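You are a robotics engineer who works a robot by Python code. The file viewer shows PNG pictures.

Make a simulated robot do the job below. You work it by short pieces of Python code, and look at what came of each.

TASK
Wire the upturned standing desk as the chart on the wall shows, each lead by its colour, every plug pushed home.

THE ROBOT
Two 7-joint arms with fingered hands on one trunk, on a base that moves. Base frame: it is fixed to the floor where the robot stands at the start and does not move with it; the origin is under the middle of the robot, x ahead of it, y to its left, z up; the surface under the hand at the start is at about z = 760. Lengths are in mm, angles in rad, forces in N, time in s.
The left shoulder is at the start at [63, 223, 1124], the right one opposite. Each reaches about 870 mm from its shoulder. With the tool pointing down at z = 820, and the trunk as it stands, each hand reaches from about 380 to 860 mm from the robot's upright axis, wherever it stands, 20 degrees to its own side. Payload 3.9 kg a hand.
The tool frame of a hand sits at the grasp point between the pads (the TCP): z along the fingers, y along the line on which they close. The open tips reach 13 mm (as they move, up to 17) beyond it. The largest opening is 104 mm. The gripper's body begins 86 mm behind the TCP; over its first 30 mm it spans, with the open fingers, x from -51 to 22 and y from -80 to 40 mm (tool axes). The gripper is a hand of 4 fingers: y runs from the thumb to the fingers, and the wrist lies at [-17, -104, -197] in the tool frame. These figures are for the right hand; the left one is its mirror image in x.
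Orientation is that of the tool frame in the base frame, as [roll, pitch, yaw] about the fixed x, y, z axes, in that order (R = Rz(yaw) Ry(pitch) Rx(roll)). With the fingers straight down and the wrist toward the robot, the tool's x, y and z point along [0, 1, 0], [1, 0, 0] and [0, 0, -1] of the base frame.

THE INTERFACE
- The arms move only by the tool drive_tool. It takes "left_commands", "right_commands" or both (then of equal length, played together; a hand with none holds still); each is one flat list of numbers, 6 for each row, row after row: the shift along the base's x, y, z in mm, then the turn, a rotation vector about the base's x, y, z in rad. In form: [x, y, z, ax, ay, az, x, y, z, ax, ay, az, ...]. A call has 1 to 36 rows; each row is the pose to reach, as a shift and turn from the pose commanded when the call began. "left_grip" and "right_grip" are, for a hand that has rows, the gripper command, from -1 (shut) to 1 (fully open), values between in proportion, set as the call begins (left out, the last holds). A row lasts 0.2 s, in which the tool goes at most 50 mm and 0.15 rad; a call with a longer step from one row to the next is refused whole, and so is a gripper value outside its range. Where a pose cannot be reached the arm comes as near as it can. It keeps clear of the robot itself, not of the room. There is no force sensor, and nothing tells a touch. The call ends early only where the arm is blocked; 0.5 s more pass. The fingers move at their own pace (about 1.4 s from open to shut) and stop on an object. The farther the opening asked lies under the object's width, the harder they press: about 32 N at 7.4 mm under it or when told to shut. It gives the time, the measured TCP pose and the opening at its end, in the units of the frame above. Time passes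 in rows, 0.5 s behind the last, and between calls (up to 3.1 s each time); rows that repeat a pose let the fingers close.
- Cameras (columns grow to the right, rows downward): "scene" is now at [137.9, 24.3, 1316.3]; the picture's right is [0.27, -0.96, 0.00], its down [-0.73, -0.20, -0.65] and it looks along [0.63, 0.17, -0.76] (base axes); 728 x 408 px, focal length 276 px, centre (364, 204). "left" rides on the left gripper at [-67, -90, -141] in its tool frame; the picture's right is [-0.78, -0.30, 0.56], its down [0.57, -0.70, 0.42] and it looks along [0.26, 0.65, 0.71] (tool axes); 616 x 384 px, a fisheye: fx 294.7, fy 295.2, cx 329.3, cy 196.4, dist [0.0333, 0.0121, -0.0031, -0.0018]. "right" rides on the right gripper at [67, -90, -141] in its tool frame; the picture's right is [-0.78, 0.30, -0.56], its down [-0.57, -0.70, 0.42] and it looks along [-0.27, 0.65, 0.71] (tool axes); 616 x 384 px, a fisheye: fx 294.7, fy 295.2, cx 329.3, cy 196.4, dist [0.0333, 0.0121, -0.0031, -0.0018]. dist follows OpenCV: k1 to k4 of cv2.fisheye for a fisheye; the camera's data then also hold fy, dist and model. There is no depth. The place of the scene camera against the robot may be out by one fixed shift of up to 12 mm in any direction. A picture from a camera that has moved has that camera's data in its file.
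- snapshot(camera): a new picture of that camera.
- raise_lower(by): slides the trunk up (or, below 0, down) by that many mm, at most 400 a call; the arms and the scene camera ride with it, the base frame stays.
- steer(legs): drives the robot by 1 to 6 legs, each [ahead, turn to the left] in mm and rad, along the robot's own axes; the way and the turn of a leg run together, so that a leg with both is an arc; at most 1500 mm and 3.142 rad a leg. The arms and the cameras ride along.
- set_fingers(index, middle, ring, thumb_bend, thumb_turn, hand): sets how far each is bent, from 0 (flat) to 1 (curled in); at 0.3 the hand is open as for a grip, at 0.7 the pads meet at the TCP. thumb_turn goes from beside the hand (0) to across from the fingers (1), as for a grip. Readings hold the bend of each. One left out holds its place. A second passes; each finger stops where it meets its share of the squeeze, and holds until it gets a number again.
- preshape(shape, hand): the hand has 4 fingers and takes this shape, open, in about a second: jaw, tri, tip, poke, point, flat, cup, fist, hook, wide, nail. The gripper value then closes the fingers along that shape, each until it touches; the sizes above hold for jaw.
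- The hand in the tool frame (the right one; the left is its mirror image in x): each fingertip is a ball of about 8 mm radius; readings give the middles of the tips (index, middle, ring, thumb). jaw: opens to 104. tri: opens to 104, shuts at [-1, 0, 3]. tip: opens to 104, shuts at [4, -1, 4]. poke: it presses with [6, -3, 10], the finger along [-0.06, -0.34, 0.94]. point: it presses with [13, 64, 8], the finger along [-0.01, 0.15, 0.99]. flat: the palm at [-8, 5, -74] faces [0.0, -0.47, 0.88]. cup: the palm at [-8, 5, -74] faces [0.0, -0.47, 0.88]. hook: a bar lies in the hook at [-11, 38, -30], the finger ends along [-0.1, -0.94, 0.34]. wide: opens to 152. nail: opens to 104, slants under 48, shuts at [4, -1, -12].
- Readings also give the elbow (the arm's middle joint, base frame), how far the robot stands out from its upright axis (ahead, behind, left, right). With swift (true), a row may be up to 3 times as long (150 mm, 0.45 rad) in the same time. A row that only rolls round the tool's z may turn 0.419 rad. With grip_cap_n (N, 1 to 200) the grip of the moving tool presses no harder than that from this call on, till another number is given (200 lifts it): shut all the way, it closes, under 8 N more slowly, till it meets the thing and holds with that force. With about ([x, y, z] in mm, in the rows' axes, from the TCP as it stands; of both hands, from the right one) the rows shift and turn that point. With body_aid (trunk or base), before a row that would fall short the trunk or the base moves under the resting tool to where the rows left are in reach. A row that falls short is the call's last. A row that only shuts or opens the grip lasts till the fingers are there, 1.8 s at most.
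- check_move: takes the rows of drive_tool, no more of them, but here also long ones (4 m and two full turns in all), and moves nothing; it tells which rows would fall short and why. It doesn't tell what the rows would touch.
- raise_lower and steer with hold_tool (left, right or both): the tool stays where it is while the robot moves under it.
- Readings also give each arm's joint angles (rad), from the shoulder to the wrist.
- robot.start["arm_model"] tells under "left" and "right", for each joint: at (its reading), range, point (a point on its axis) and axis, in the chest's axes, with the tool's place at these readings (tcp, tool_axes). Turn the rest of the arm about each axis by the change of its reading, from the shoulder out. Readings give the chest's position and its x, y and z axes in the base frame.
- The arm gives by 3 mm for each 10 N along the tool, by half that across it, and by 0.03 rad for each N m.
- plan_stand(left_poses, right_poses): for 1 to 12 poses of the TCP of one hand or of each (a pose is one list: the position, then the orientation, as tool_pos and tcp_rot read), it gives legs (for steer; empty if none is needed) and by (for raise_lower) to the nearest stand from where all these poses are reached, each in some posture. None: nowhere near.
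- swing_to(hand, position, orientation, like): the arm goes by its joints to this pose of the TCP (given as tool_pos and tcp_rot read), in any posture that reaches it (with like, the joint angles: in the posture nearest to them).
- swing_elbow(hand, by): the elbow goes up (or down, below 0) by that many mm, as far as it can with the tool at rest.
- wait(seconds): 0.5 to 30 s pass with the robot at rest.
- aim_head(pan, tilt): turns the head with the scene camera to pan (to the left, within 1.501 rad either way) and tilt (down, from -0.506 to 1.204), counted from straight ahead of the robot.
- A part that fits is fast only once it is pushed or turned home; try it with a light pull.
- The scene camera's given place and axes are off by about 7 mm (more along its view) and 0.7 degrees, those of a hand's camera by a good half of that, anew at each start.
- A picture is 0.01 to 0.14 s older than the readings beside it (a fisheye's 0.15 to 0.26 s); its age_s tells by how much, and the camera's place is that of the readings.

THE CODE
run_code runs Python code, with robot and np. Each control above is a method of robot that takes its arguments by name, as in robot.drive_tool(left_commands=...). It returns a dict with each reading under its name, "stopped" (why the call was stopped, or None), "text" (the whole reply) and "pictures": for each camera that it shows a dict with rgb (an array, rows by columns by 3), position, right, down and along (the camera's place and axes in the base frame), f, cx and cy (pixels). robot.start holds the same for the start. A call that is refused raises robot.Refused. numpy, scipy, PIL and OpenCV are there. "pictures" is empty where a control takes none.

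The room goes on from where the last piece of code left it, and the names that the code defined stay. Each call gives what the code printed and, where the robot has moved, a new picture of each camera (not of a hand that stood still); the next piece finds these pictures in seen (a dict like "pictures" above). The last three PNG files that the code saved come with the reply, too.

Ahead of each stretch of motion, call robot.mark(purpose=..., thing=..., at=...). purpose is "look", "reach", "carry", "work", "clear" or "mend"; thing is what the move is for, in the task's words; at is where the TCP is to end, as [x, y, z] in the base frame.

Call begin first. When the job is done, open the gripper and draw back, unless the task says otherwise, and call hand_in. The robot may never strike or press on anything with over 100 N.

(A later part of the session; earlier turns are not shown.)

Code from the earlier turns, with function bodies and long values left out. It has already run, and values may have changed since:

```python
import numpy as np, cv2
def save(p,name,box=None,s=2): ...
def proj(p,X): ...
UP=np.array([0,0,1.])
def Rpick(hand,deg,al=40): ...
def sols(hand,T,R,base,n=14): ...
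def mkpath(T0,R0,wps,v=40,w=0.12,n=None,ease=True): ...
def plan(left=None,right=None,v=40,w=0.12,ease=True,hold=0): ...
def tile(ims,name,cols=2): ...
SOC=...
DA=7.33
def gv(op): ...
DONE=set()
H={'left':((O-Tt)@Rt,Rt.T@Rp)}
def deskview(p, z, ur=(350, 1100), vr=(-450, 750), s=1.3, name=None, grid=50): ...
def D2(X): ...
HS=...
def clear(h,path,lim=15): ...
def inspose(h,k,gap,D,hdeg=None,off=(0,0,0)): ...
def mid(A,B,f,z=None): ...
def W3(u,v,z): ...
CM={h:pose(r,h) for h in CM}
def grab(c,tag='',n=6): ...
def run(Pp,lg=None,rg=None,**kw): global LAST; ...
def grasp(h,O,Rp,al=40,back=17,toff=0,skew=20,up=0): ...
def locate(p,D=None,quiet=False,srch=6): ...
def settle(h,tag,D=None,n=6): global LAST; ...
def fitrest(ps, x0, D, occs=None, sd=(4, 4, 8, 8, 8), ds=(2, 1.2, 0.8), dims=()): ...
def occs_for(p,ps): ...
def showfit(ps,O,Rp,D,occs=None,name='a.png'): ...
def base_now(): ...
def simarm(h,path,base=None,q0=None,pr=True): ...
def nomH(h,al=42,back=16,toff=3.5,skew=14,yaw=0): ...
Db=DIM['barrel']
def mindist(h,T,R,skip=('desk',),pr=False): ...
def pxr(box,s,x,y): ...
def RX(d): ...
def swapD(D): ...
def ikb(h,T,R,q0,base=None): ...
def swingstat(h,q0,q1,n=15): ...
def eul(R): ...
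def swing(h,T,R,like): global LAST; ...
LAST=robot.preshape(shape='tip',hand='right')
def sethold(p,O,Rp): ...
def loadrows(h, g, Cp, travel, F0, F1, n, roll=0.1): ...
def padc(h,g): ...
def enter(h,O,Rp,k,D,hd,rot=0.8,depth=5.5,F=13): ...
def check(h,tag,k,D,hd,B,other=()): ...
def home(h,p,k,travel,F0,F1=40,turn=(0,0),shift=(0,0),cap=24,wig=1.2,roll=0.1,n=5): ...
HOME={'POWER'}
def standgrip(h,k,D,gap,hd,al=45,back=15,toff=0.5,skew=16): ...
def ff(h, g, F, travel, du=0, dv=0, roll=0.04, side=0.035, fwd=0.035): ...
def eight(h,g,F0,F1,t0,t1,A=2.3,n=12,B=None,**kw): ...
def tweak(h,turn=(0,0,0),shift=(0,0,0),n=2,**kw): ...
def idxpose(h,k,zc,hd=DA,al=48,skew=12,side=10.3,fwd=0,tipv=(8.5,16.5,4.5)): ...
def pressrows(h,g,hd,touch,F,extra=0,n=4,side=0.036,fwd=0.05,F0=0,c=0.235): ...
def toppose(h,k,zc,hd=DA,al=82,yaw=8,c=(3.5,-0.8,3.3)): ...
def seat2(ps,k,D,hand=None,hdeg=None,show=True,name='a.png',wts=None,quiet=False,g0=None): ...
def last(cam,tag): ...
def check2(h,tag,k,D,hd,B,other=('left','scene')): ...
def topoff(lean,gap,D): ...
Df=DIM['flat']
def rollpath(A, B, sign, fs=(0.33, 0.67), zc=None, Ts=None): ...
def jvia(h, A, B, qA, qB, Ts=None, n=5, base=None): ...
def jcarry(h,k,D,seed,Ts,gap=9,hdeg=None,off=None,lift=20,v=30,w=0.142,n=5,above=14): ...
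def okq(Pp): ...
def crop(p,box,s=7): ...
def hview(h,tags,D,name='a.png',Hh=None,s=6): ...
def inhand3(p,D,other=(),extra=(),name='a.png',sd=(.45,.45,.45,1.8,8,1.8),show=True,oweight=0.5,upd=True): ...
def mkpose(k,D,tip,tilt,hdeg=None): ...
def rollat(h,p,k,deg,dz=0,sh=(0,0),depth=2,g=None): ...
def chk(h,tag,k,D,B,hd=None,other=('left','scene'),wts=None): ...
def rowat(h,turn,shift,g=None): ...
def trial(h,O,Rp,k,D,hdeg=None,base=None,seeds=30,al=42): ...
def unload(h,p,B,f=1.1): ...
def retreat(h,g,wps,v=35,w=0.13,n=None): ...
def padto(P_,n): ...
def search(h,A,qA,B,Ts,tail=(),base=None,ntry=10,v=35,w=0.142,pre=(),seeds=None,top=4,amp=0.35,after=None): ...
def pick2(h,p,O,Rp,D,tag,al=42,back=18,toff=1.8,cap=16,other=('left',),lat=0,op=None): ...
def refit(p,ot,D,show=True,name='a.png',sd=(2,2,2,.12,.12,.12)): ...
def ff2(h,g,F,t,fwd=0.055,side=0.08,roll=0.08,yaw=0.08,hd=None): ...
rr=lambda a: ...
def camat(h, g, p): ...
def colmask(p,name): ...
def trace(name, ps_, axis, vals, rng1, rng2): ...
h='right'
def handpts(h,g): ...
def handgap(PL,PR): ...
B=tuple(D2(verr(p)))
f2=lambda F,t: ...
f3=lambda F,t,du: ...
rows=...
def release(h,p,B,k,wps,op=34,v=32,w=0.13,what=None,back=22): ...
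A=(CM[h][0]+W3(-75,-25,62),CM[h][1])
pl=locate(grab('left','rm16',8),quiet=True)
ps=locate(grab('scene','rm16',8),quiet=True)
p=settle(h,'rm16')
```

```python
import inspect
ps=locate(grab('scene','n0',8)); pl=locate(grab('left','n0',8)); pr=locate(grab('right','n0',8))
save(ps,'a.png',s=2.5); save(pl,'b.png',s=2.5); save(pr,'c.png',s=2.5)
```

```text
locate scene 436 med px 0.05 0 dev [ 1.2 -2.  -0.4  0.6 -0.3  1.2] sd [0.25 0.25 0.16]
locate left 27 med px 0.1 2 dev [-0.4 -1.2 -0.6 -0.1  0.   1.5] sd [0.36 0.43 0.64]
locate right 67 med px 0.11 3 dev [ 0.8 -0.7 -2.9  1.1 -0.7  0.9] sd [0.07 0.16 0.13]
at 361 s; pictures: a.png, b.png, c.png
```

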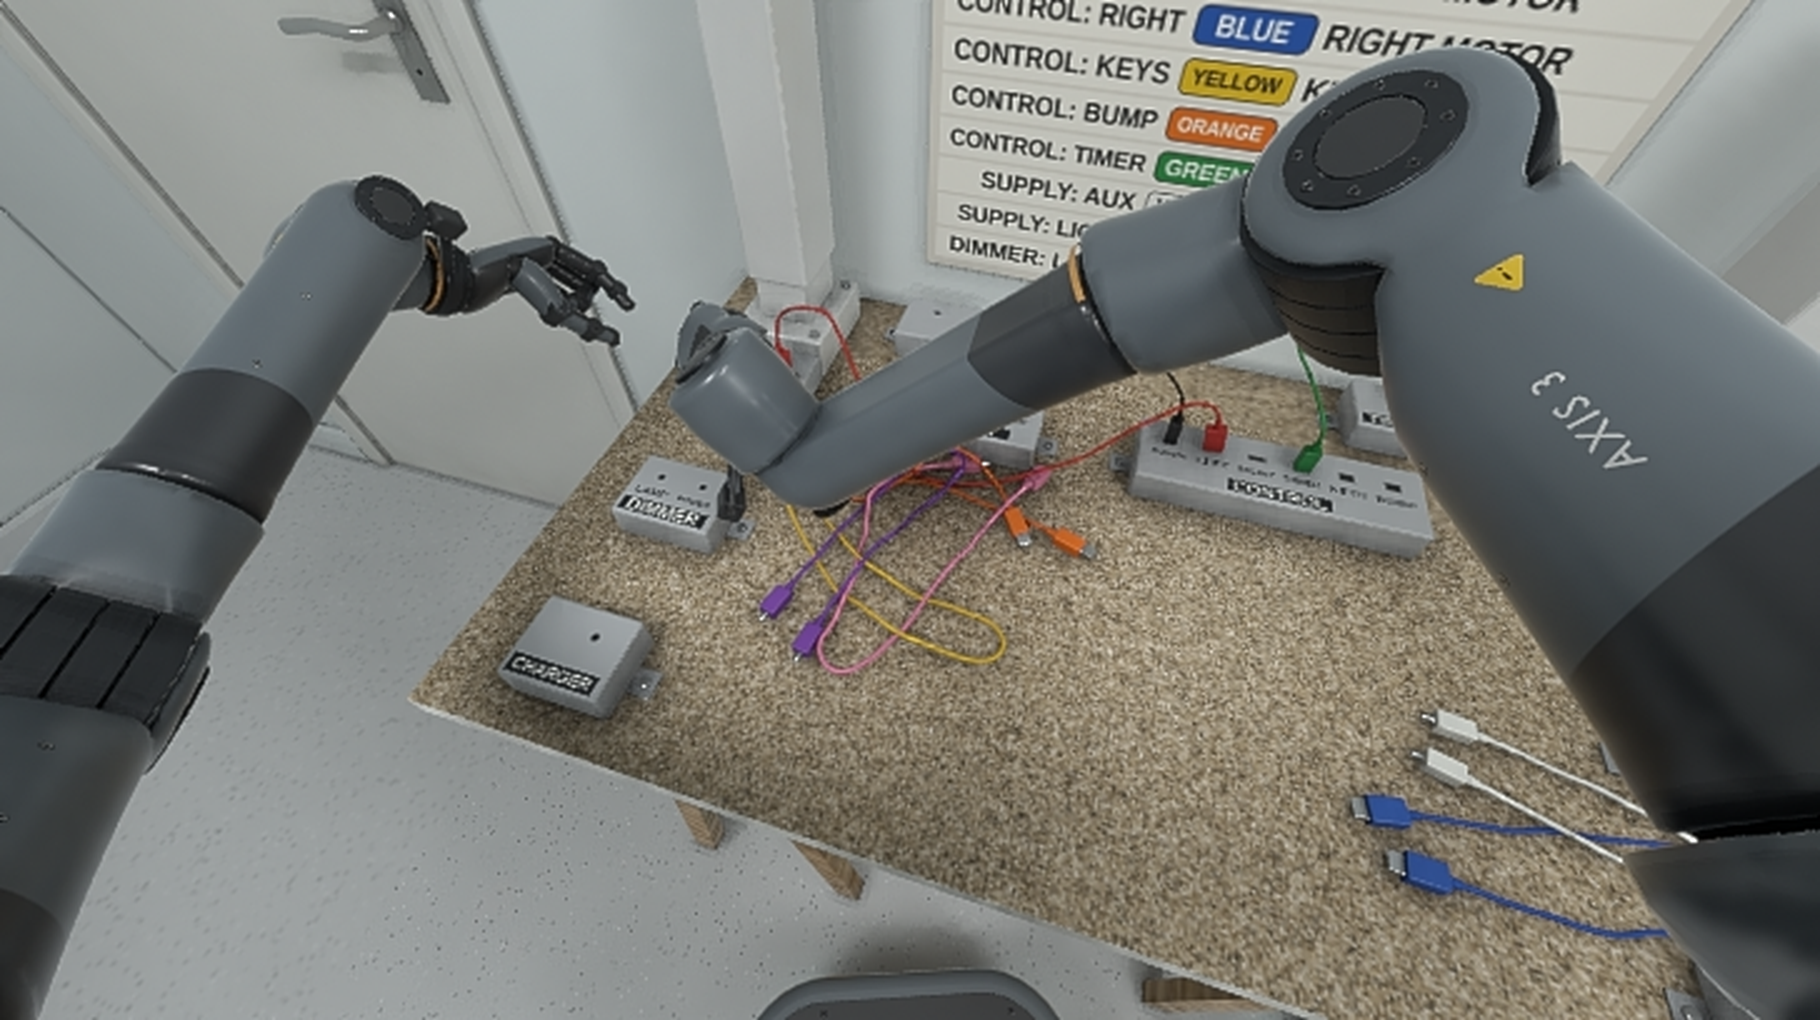

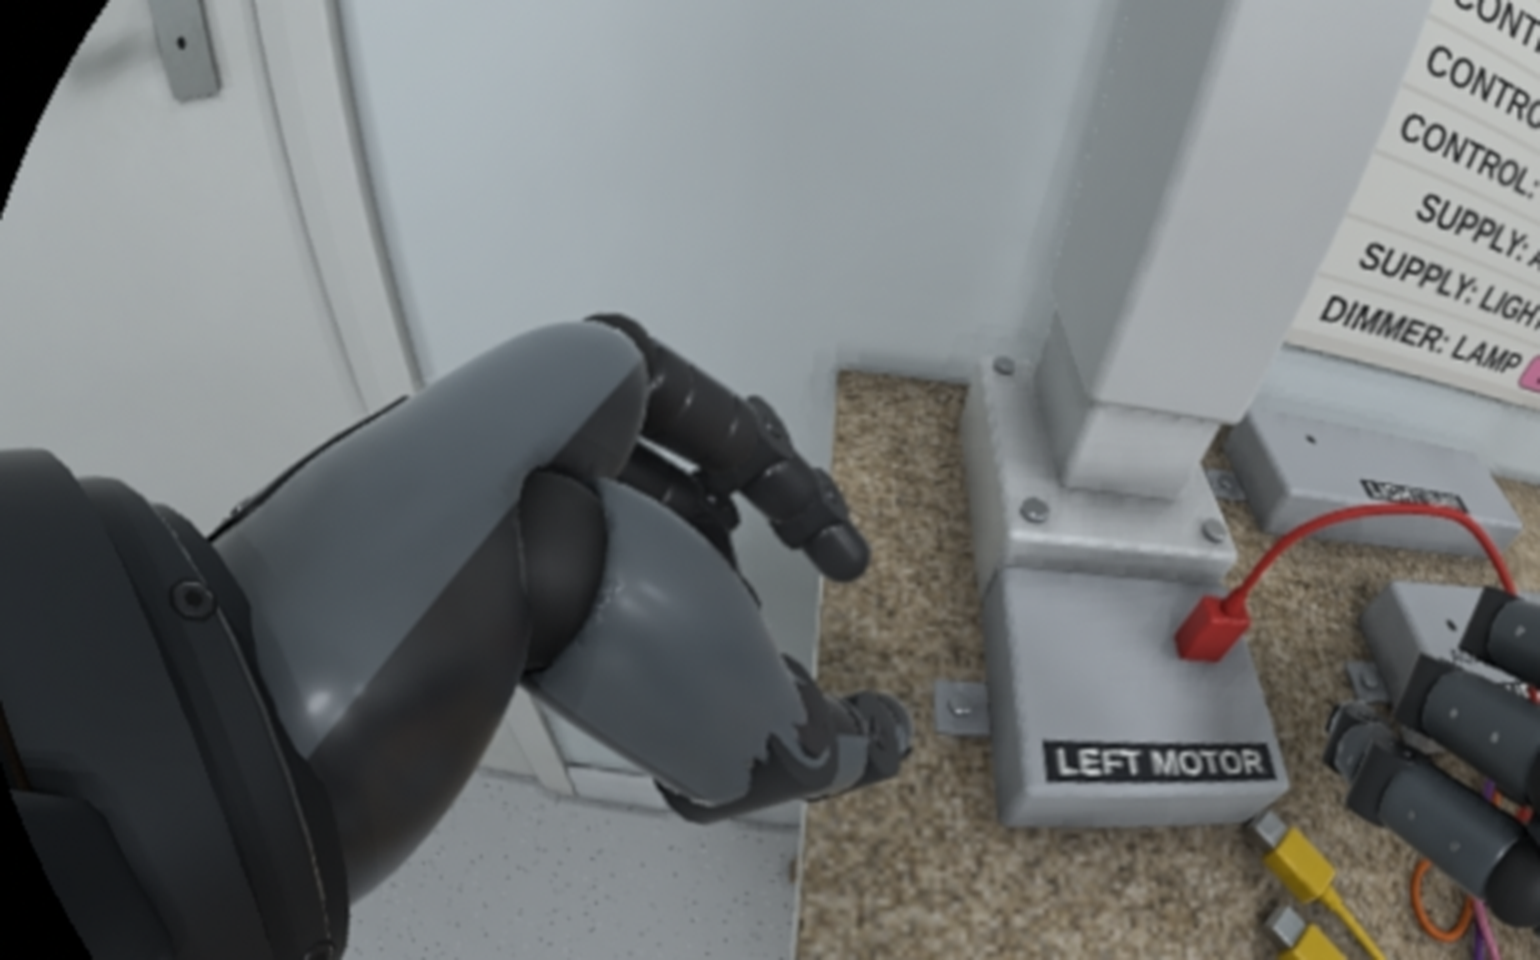

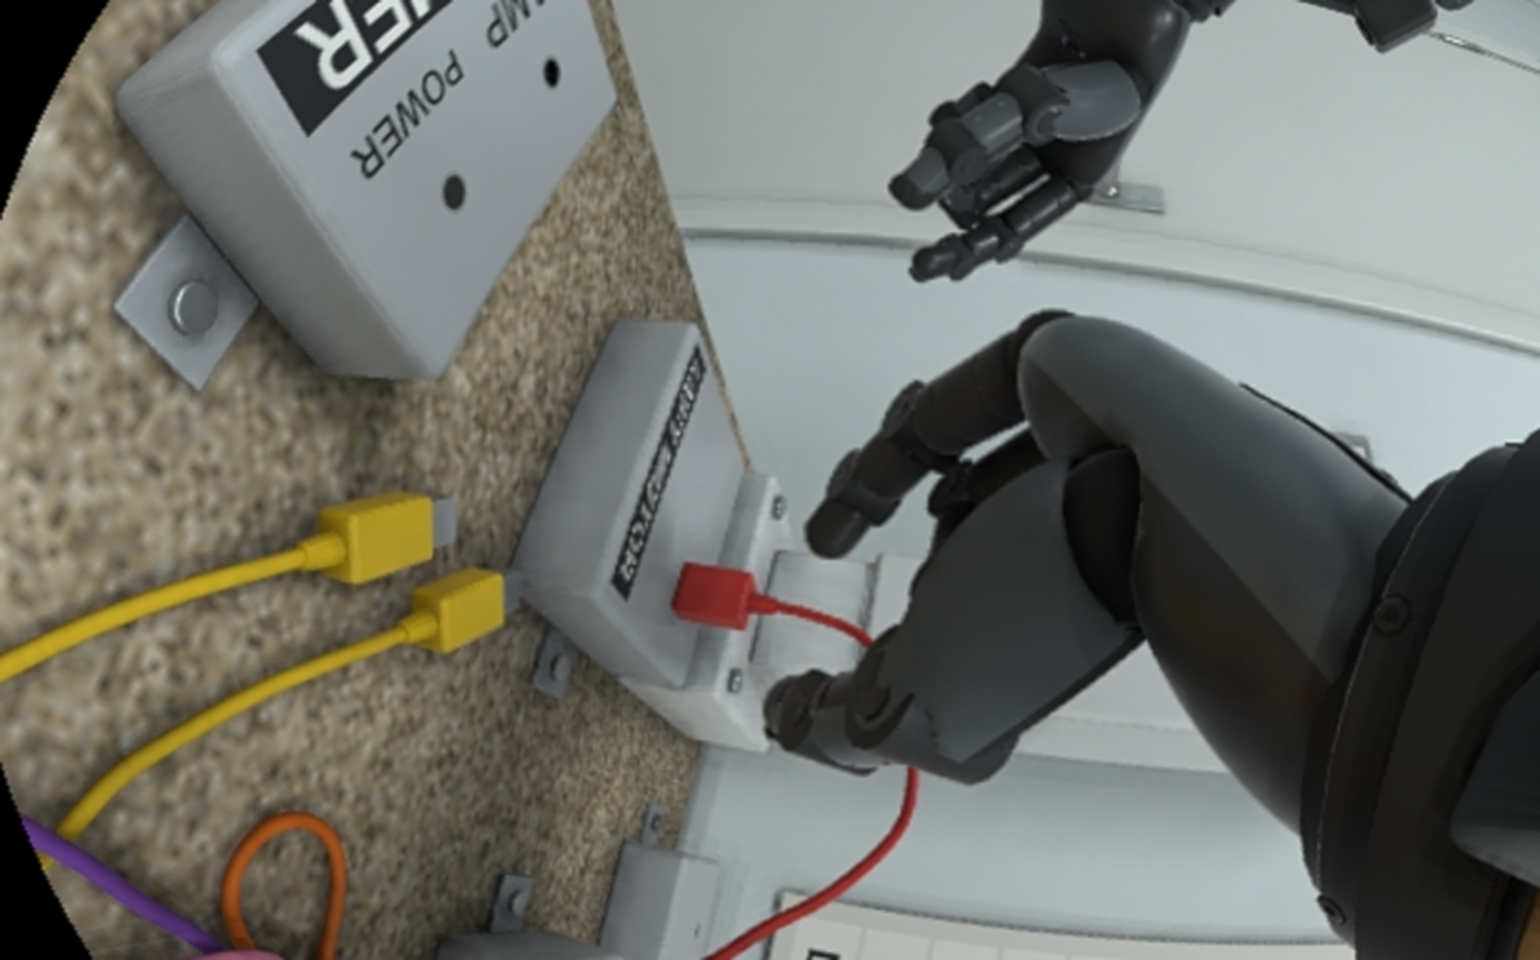

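```python
O1,R1=fitrest([ps],[464.7,444.7,181,0,0],Db); O2,R2=fitrest([ps],[486,491.7,171,0,0],Db)
deskview(ps,765,(470,700),(280,520),4,'a.png',20)
g=grasp('right',O1,R1,42,18,3,14,15); print(g[0],mindist('right',*g))
H['right']=nomH('right',42)
for hd in (DA,25,40):
    trial('right',O1,R1,'LIGHT',Db,hd)
print(CM['right'][0],LAST['right_joint angles'])
```

```text
O [464.29 444.79 768.4 ] desk [517.25 381.92 768.4 ] dir 179.7 pitch(nose down) 6.9 roll -2.4
score 61.4 {}
O [486.03 491.64 768.71] desk [544.78 425.61 768.71] dir 170.2 pitch(nose down) 2.7 roll -4.2
score 62.8 {}
[487.16 444.48 789.17] (28.5, 'ringPIP', 'desk')
right pick 5 (13.7, 'ringPIP', 'desk')
    [ 0.42  0.49 -0.73  1.93  1.12 -1.18  0.3 ] [472. -65. 889.] 0.58
    [ 0.68  0.73 -1.02  1.95  1.3  -0.87  0.43] [535. -91. 959.] 0.56
    [ 0.75  0.78 -1.11  1.96  1.34 -0.8   0.45] [547. -92. 978.] 0.55
    [ 0.8   0.8  -1.15  1.96  1.37 -0.76  0.46] [553. -92. 989.] 0.55
    [ 1.67  0.75 -2.22  1.92  0.9   0.15  1.41] [ 602.    0. 1181.] 0.34
right ins 11 (10.4, 'thIP', 'plug DESK')
    [ 0.3   0.05 -0.29  1.73  0.11 -0.84 -0.87] [405.  24. 851.] 0.45
    [ 0.31  0.12 -0.34  1.73  0.12 -0.82 -0.78] [415.   8. 853.] 0.52
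    [ 0.44  0.52 -0.65  1.74  0.1  -0.71 -0.27] [479. -74. 896.] 0.78
    [ 0.76  0.88 -1.13  1.72 -0.05 -0.59  0.42] [ 547. -117.  995.] 0.79
    [ 1.1   1.   -1.56  1.7  -0.21 -0.54  0.92] [ 579. -110. 1074.] 0.81
    [ 1.19  1.01 -1.67  1.69 -0.26 -0.54  1.04] [ 585. -104. 1093.] 0.82
right pick 0 (13.7, 'ringPIP', 'desk')
right ins 16 (-0.3, 'thIP', 'plug DESK')
    [ 0.37  0.22 -0.    1.46 -2.19  0.89  1.46] [446. -18. 867.] 0.62
    [ 0.47  0.61 -0.39  1.45 -1.91  0.61  1.69] [498. -94. 919.] 0.95
    [ 0.68  0.92 -0.98  1.75  0.54 -0.34 -0.31] [ 536. -134.  992.] 0.77
    [ 0.93  1.04 -1.35  1.62 -0.16 -0.12  0.6 ] [ 562. -134. 1051.] 0.89
    [ 0.96  1.04 -1.38  1.59 -0.32 -0.09  0.79] [ 565. -132. 1056.] 0.92
    [ 1.8   0.89 -2.22  1.76  2.49  0.43 -1.36] [ 591.  -32. 1223.] 0.34
right pick 6 (13.7, 'ringPIP', 'desk')
    [ 0.19 -0.02 -0.41  1.87  0.75 -1.58  0.02] [366.  31. 840.] 0.38
    [ 0.21  0.05 -0.45  1.88  0.8  -1.54  0.07] [379.  16. 841.] 0.45
    [ 0.22  0.1  -0.47  1.89  0.84 -1.51  0.09] [388.   6. 843.] 0.5
    [ 0.23  0.11 -0.48  1.89  0.85 -1.5   0.1 ] [390.   4. 843.] 0.51
    [ 0.36  0.39 -0.66  1.92  1.05 -1.27  0.26] [450. -50. 872.] 0.59
    [ 0.48  0.55 -0.8   1.94  1.17 -1.11  0.34] [488. -74. 904.] 0.58
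right ins 17 (-8.1, 'thIP', 'plug DESK')
    [ 0.43  0.23 -0.09  1.64  1.01 -1.11 -1.61] [460. -10. 875.] 0.63
    [ 0.47  0.39 -0.13  1.28 -1.78  0.96  1.18] [485. -45. 895.] 0.79
    [ 0.7   0.87 -0.87  1.33 -0.97  0.5   1.05] [ 542. -121.  990.] 1.19
    [ 0.75  0.91 -0.96  1.34 -0.86  0.45  0.99] [ 547. -124. 1002.] 1.17
    [ 1.03  1.06 -1.45  1.51  0.04  0.23  0.37] [ 570. -129. 1070.] 1.0
    [ 1.18  1.09 -1.64  1.62  0.63  0.18 -0.12] [ 578. -124. 1102.] 0.89
[674.1 590.  870.5] [1.703, 0.36, -2.0, 1.51, 0.354, -0.96, 1.084]
at 361 s; pictures: a.png
```

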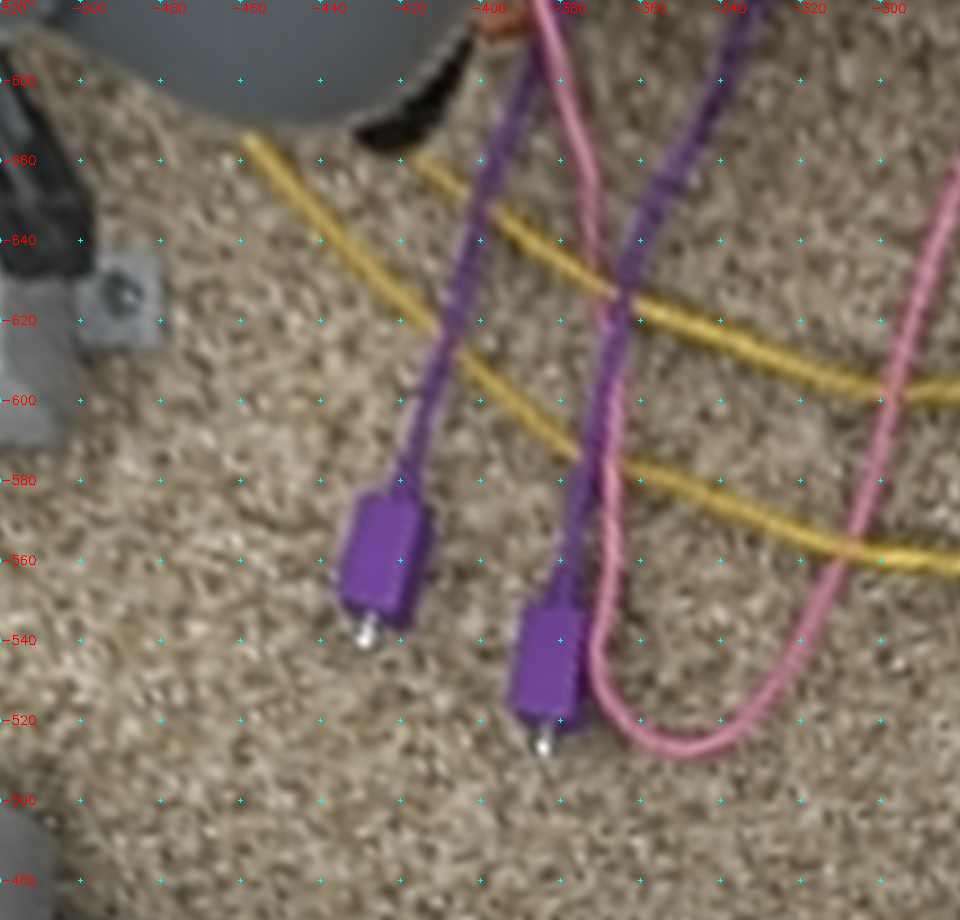

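```python
for hd in (0,-8,-16):
    tg=inspose('right','LIGHT',0,Db,hd); print(hd,mindist('right',*tg),[(s[0].round(2),round(s[2],2)) for s in sorted(sols('right',*tg,base_now(),20),key=lambda s:-s[2])[:2]])
def sees(h,g,p,pts):
    q=camat(h,g,p); return [(proj(q,np.array(X,float)).round(0).tolist(),round(float(np.linalg.norm(X-q['position'])))) for X in pts]
trial('left',O2,R2,'DPOW',Db,DA); trial('left',O2,R2,'DPOW',Db,30)
for T,d,al in (((600,620,860),-90,42),((620,600,860),-75,42),((600,620,860),-110,42),((560,620,860),-100,42),((660,560,870),-62,42)):
    g_=(np.array(T,float),Rpick('left',d,al)); print(T,d,sees('left',g_,pl,[O1,SOC['LIGHT']+UP*20,O1+UP*60]),mindist('left',*g_),len(sols('left',*g_,base_now(),10)))
```

```text
0 (14.7, 'thIP', 'plug DESK') [(array([ 0.53,  0.61, -0.83,  1.69, -0.1 , -0.76,  0.13]), np.float64(0.82)), (array([ 0.66,  0.75, -1.01,  1.69, -0.11, -0.74,  0.36]), np.float64(0.82))]
-8 (19.3, 'thIP', 'plug DESK') [(array([ 0.66,  0.67, -1.01,  1.66, -0.18, -0.9 ,  0.43]), np.float64(0.85)), (array([ 0.66,  0.67, -1.01,  1.66, -0.18, -0.9 ,  0.43]), np.float64(0.85))]
-16 (22.5, 'thIP', 'SUPPLY') [(array([ 0.72,  0.62, -1.06,  1.62, -0.21, -1.06,  0.53]), np.float64(0.9)), (array([ 0.86,  0.71, -1.24,  1.64, -0.14, -1.07,  0.7 ]), np.float64(0.88))]
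left pick 5 (7.1, 'ringPIP', 'desk')
    [ 1.18  0.55 -1.46  0.86 -1.06  1.68  1.88] [ 389.  565. 1042.] 0.32
    [ 1.16  0.58 -1.25  1.24  2.   -1.68 -0.88] [ 383.  575. 1045.] 0.33
    [ 1.21  0.55 -1.53  0.86 -1.    1.66  1.87] [ 391.  565. 1049.] 0.35
    [ 1.35  0.56 -1.83  0.9  -0.74  1.56  1.8 ] [ 402.  562. 1080.] 0.45
    [ 1.43  0.58 -1.69  1.19  2.38 -1.49 -1.03] [ 409.  560. 1110.] 0.49
left ins 11 (31.5, 'thIP', 'DIMMER')
    [ 0.24 -0.02  0.46  1.65 -2.11  1.61  0.95] [232. 440. 844.] 0.38
    [ 0.11  0.66 -0.1   2.    1.47 -1.05 -1.66] [142. 588. 895.] 0.52
    [ 0.28  1.1  -0.57  1.66 -0.91  0.67  0.89] [143. 664. 988.] 0.85
    [ 0.31  1.13 -0.63  1.67 -0.85  0.63  0.85] [144. 669. 998.] 0.84
    [ 0.51  1.32 -0.98  1.76 -0.41  0.47  0.55] [ 155.  689. 1055.] 0.76
    [ 0.99  1.45 -1.59  1.91  0.33  0.37 -0.04] [ 182.  696. 1127.] 0.6
left pick 2 (7.1, 'ringPIP', 'desk')
    [ 1.24  0.6  -1.39  1.23  2.12 -1.61 -0.92] [ 391.  574. 1067.] 0.4
    [ 1.37  0.59 -1.59  1.21  2.28 -1.53 -0.99] [ 403.  567. 1096.] 0.48
left ins 15 (31.5, 'thIP', 'DIMMER')
    [-0.   -0.02  0.02  2.16  0.67 -1.23 -1.53] [173. 408. 830.] 0.35
    [ 0.01  0.09  0.21  1.88 -2.18  1.14  1.32] [163. 443. 832.] 0.49
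    [-0.01  0.64 -0.27  2.18  0.81 -0.76 -1.06] [111. 569. 883.] 0.34
    [ 0.21  1.18 -0.69  2.14  0.47 -0.31 -0.33] [ 119.  668. 1001.] 0.37
    [ 0.51  1.37 -1.05  1.96 -0.62 -0.07  0.94] [ 146.  690. 1064.] 0.55
(600, 620, 860) -90 [([542.0, 376.0], 330), ([427.0, 124.0], 421), ([587.0, 355.0], 289)] (63.7, 'ringDIP', 'DIMMER') 6
(620, 600, 860) -75 [([519.0, 463.0], 304), ([468.0, 156.0], 389), ([571.0, 460.0], 259)] (64.5, 'ringDIP', 'DIMMER') 4
(600, 620, 860) -110 [([531.0, 305.0], 353), ([360.0, 105.0], 425), ([567.0, 276.0], 315)] (69.1, 'ringPIP', 'LMOT') 5
(560, 620, 860) -100 [([516.0, 309.0], 337), ([378.0, 100.0], 451), ([552.0, 280.0], 297)] (59.5, 'ringPIP', 'DIMMER') 6
(660, 560, 870) -62 [([425.0, 560.0], 291), ([478.0, 205.0], 338), ([461.0, 587.0], 242)] (73.7, 'ringPIP', 'LMOT') 8
at 361 s; pictures: none, as the robot has not moved
```

```python
BP=(-1.5,2,2)
g=grasp('right',O1,R1,42,18,3,14,15); gR=(g[0]-W3(*BP),g[1])
A=CM['right']
wR=[mid(A,gR,.35,870),mid(A,gR,.8,840),(gR[0]+UP*14,gR[1]),gR]
gL=(np.array([595,625,862.]),Rpick('left',-100,42))
Pp=plan(left=[mid(CM['left'],gL,.5,880),gL],right=wR,v=35,w=0.135)
print(len(Pp['right']),handgap(Pp['left'],Pp['right']))
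for h in Pp: simarm(h,Pp[h]); clear(h,Pp[h])
print(okq(Pp))
```

```text
14 118
left fail [] margin 0.67 worst (132, 'fore', 'CHG', 13) end q [ 0.67  0.77 -0.35  1.37  1.73 -1.33 -0.09] elbow [188. 660. 979.]
clear left []
right fail [] margin 0.48 worst (119, 'fore', 'desk', 13) end q [ 1.46  0.88 -1.8   1.98  1.8  -0.27  0.44] elbow [ 603.   31. 1141.]
clear right []
True
at 361 s; pictures: scene
```

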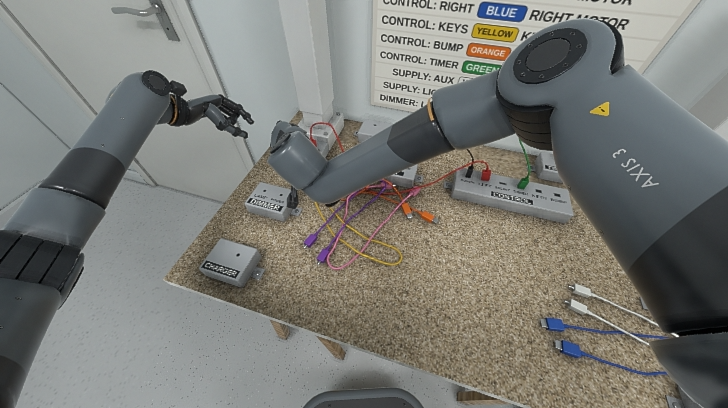

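```python
robot.mark(purpose='reach',thing='purple plug for SUPPLY LIGHT',at=[float(x) for x in gR[0]])
run(Pp,rg=gv(30),lg=gv(30))
p=settle('right','pu1'); pl=locate(grab('left','pu1',8)); ps=locate(grab('scene','pu1',8))
oc=occs_for(p,[p,pl]); O1,R1=fitrest([p,pl],[464.3,444.8,180,5,0],Db,oc); showfit([p,pl],O1,R1,Db,oc)
save(p,'b.png',s=2.5); save(pl,'c.png',s=2.5)
```

```text
left pos [594.8 625.2 862.9] err [-0.2  0.2  0.9] rot err mrad [-6. -2. -1.] open 30.6 idx [-8.5 21.6  5. ] thumb [ -0.1 -24.8   3.1] elbow [189.8, 656.3, 981.5] q [0.66, 0.756, -0.339, 1.361, 1.723, -1.342, -0.105] chest z 1124.0
right pos [488.5 441.8 786.6] err [-0.4  -0.89 -0.57] rot err mrad [ 6. -2. -0.] open 28.7 idx [ 8.6 21.6  5.1] thumb [  0.1 -25.2   3.2] elbow [605.3, 31.6, 1143.1] q [1.45, 0.871, -1.812, 1.981, 1.773, -0.255, 0.459] chest z 1124.0
locate right 78 med px 0.12 3 dev [-2.3 -1.4 -0.1 -0.5  0.3 -0.7] sd [0.15 0.13 0.15]
vis-cmd (u,v,z) [-4.9  -0.91  1.7 ] rot mrad [ 1.6 -0.5 -1.8]
locate left 122 med px 0.1 4 dev [-0.7 -0.5 -0.7  0.3 -0.7  1.1] sd [0.13 0.1  0.16]
locate scene 407 med px 0.05 0 dev [ 1.  -1.9 -0.4  0.5 -0.4  1.2] sd [0.27 0.25 0.17]
O [464.7  444.9  768.28] desk [517.67 381.97 768.28] dir 178.6 pitch(nose down) 6.4 roll -1.1
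score 51.8 {}
at 364 s; pictures: scene, right, left, a.png, b.png, c.png
```

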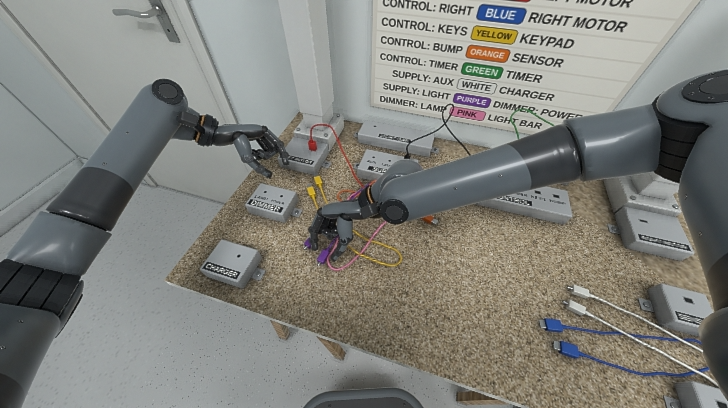

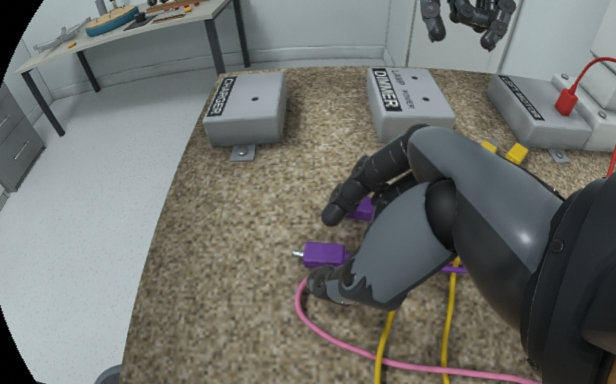

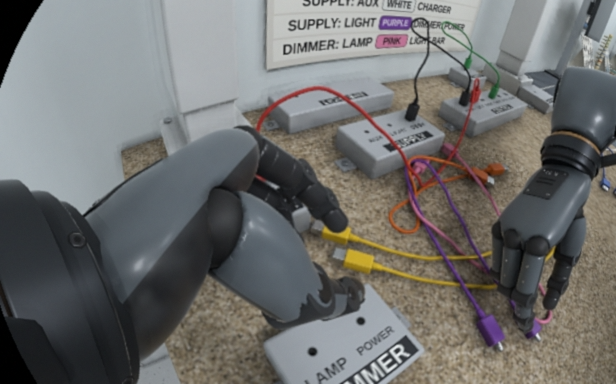

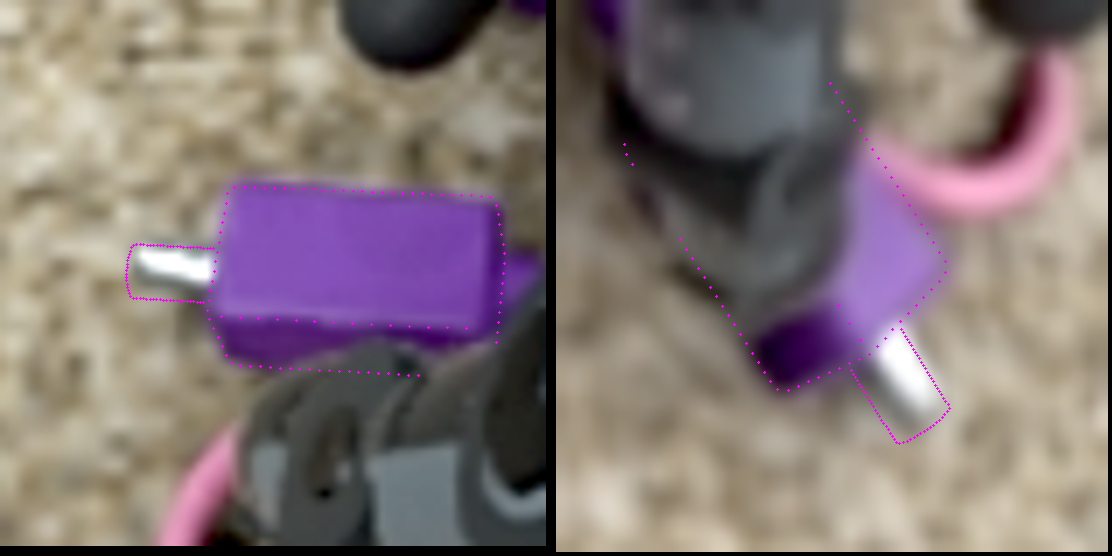

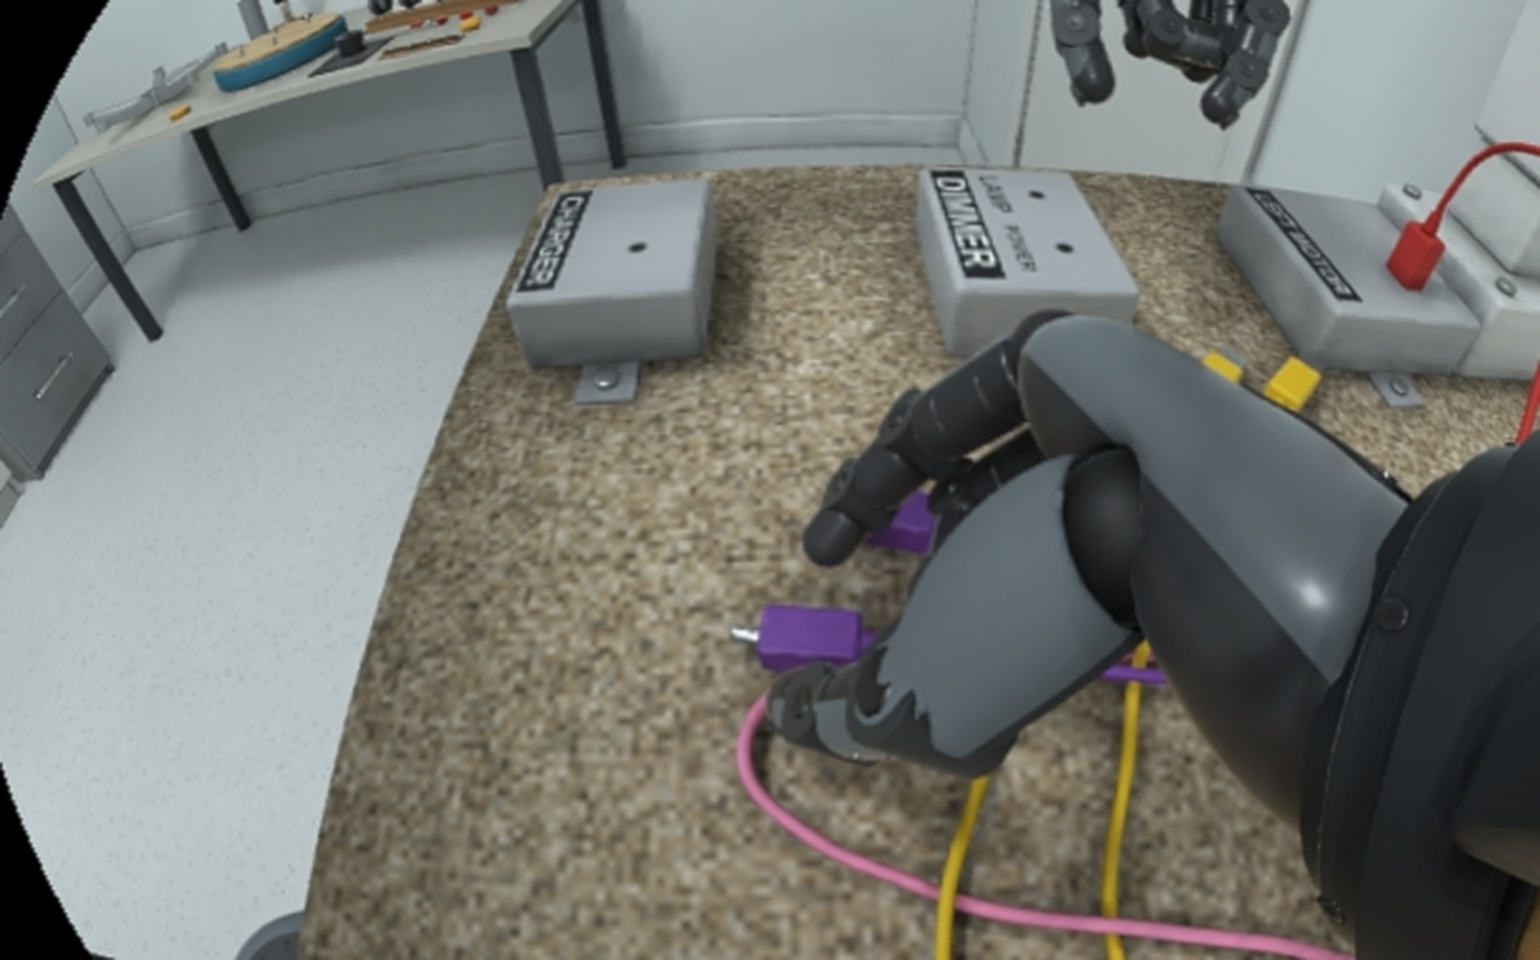

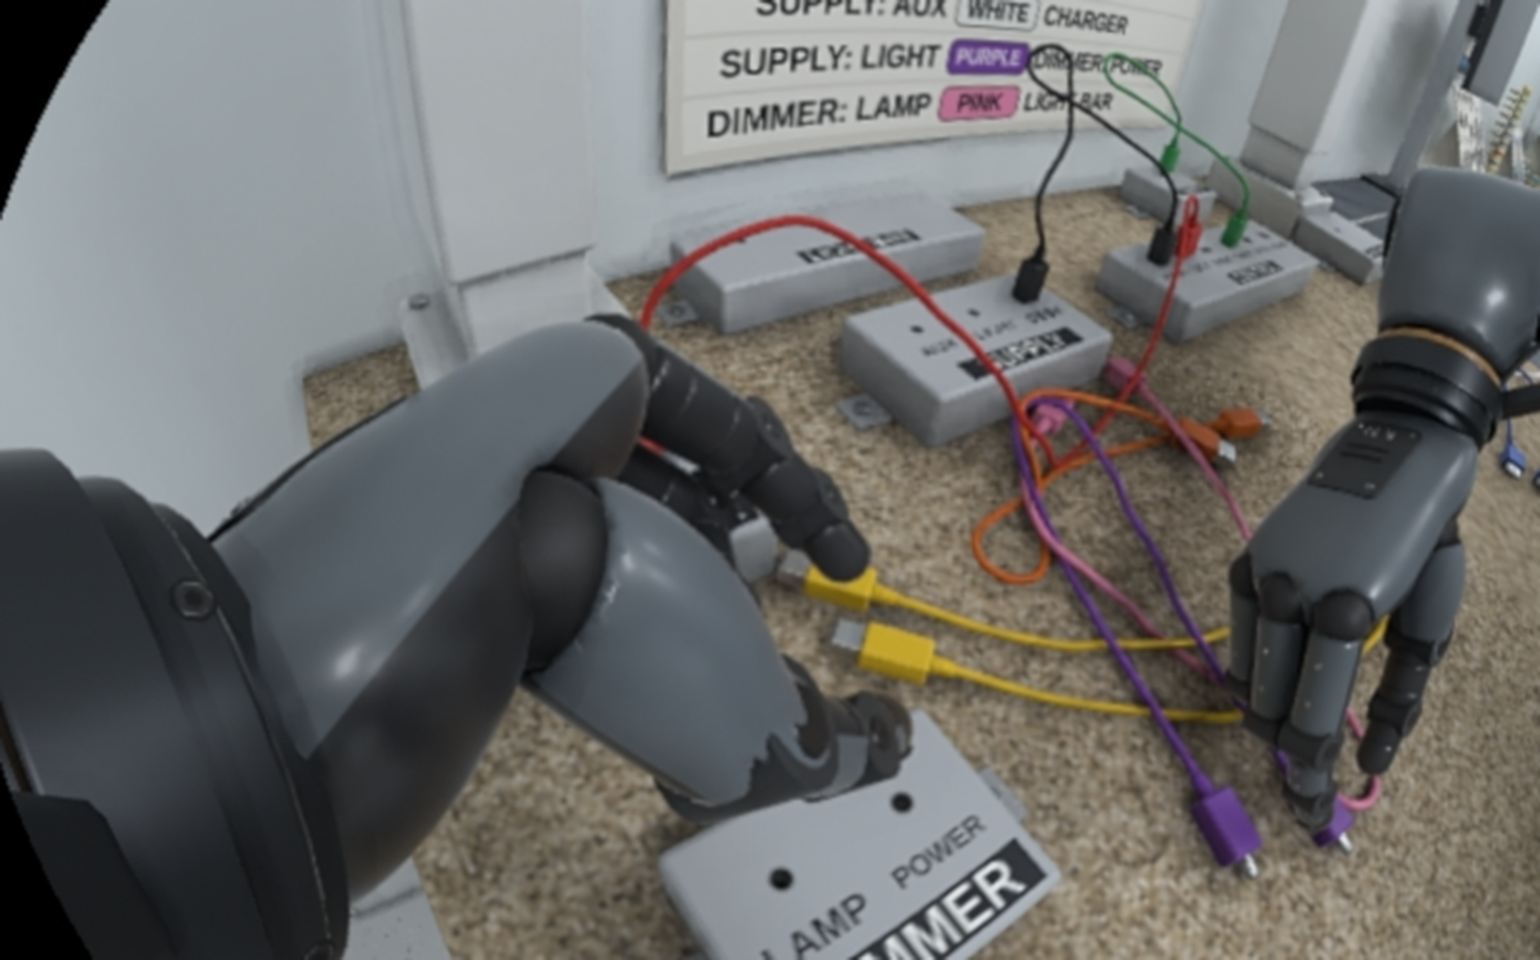

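```python
tile([crop(pl,(370,120,520,250),7),crop(ps,(290,110,420,225),8)],'a.png',2)
save(pl,'b.png',(385,135,475,215),14)
```

```text
at 364 s; pictures: b.png
```

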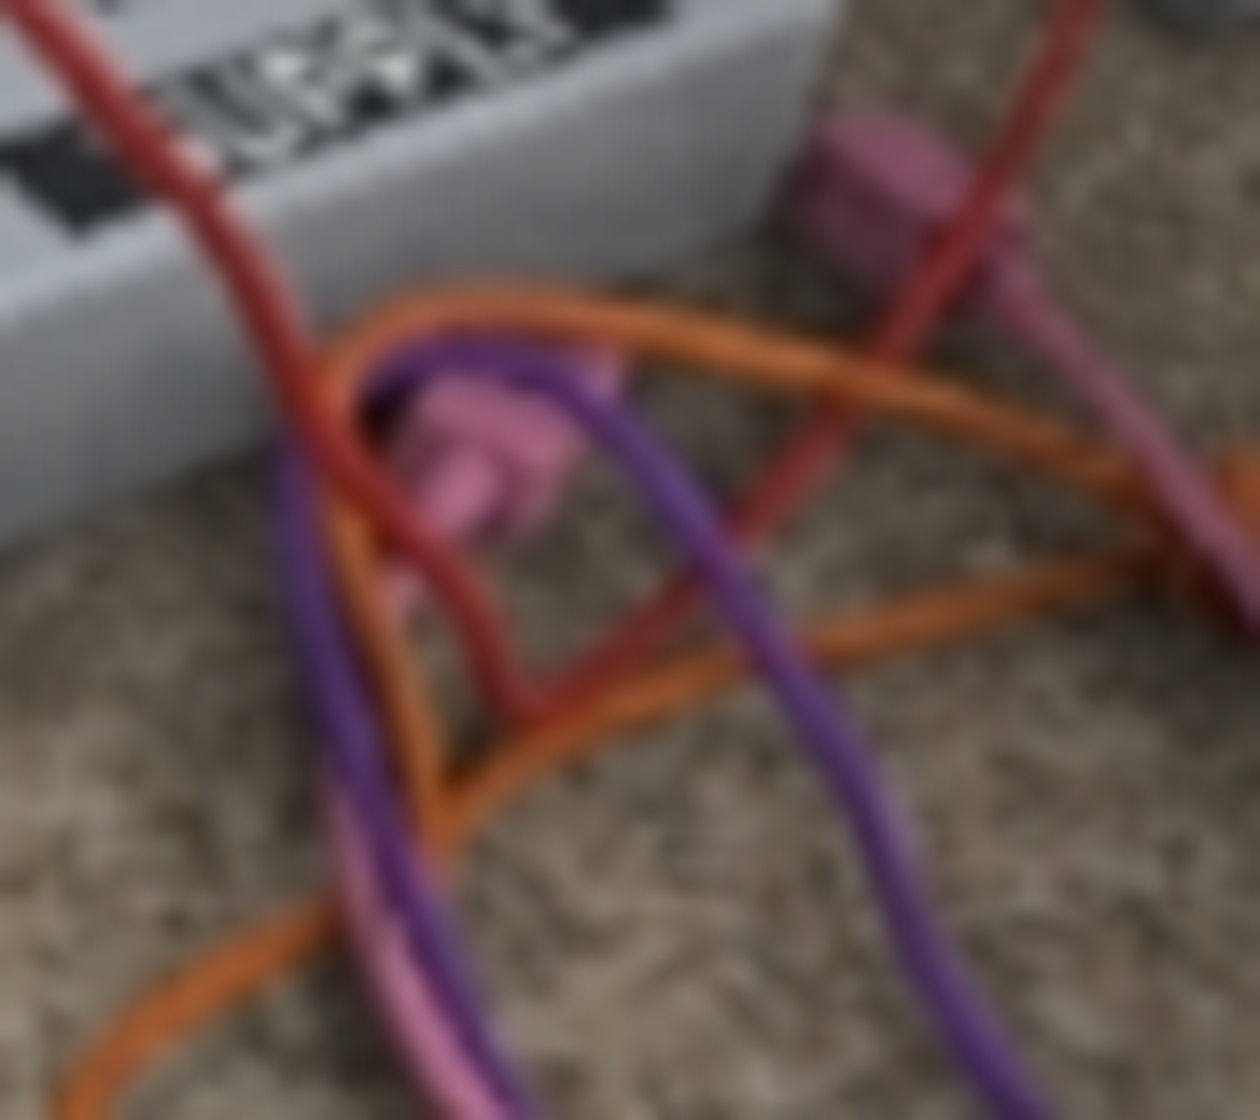

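```python
RED=trace('red',[pl,ps,last('left','n0'),last('scene','n0')],1,range(520,320,-20),(720,880),(765,930))
tg=inspose('right','LIGHT',0,Db,-5)
for k,(c,rad) in HS.items():
    X=D2(tg[0]+tg[1]@(np.array(c,float)*[-1,1,1])); print(k,X.round(0),round(min(np.linalg.norm(X-r) for r in RED)-rad))
```

```text
[824. 520. 800.] -4.7 | [842. 500. 779.] 21.8 | [738. 480. 897.] 11.9 | [743. 460. 885.] 20.4 | [787. 440. 884.] 3.6 | [759. 420. 863.] 5.6 | [765. 400. 848.] 10.6 | [731. 380. 811.] 14.9 | [734. 360. 797.] 2.2 | [738. 340. 779.] 4.0 | 
cam [647. 266. 861.] 118
camarm [670. 264. 891.] 135
wrist [664. 236. 953.] 126
flange [720. 267. 923.] 122
palm [752. 299. 904.] 86
palm2 [793. 326. 913.] 82
palm3 [774. 344. 889.] 50
idxMCP [781. 356. 879.] 44
idxPIP [815. 354. 852.] 58
idxDIP [831. 342. 834.] 80
thMCP [781. 286. 852.] 87
thIP [807. 291. 831.] 90
ringPIP [833. 325. 885.] 98
ringDIP [820. 299. 879.] 110
midPIP [827. 338. 864.] 79
at 364 s; pictures: none, as the robot has not moved
```

```python
p,O,Rp=pick2('right',p,O1,R1,Db,'pu2',al=42,back=18,toff=2.6,other=('left',))
print(LAST['right_opening'] if 'right_opening' in LAST else [k for k in LAST])
save(p,'b.png',(240,170,420,340),6)
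```

```text
shift [  3.86   2.58 -15.42] turn [-1.38  0.57 -1.18]
right pos [491.2 445.9 772.5] err [-1.2   0.16  0.75] rot err mrad [ 7. -2.  3.] open 28.7 idx [ 8.6 21.6  5.1] thumb [  0.1 -25.2   3.2] elbow [605.5, 40.3, 1133.5] q [1.429, 0.834, -1.815, 1.936, 1.772, -0.262, 0.469] chest z 1123.9
right pos [490.8 446.  773.9] err [-1.6   0.26  2.15] rot err mrad [ 5. -1.  1.] open 5.3 idx [ 8.5 12.9  5. ] thumb [ -1.  -11.9   3.8] elbow [602.3, 41.2, 1136.2] q [1.431, 0.836, -1.815, 1.936, 1.773, -0.262, 0.473] chest z 1124.0
right pos [490.5 446.  773.2] err [-1.9   0.26  1.45] rot err mrad [ 4. -1.  1.] open 3.5 idx [ 8.5 12.9  5. ] thumb [ -2.4 -10.7   2.4] elbow [602.3, 41.2, 1136.2] q [1.431, 0.836, -1.815, 1.937, 1.773, -0.262, 0.473] chest z 1123.4
locate right 85 med px 0.11 {'DPOW': [-0.1, -0.2], 'DLAMP': [-0.3, -0.0], 'CHG': [0.0, -0.1]} dev [-1.2 -2.1  0.9 -2.9  0.4 -1. ] sd [0.14 0.13 0.14]
vis-cmd (u,v,z) [-5.92 -0.98  4.2 ] rot mrad [2.8 0.2 1.1]
O [464.58 446.51 768.73] desk [517.75 383.59 768.73] dir -176.3 pitch(nose down) 7.1 roll -2.7
PAD [[-17.01 -11.55   4.2 ]
 [-19.64  14.42   3.2 ]]
3.5
at 369 s; pictures: scene, right, a.png, b.png
```

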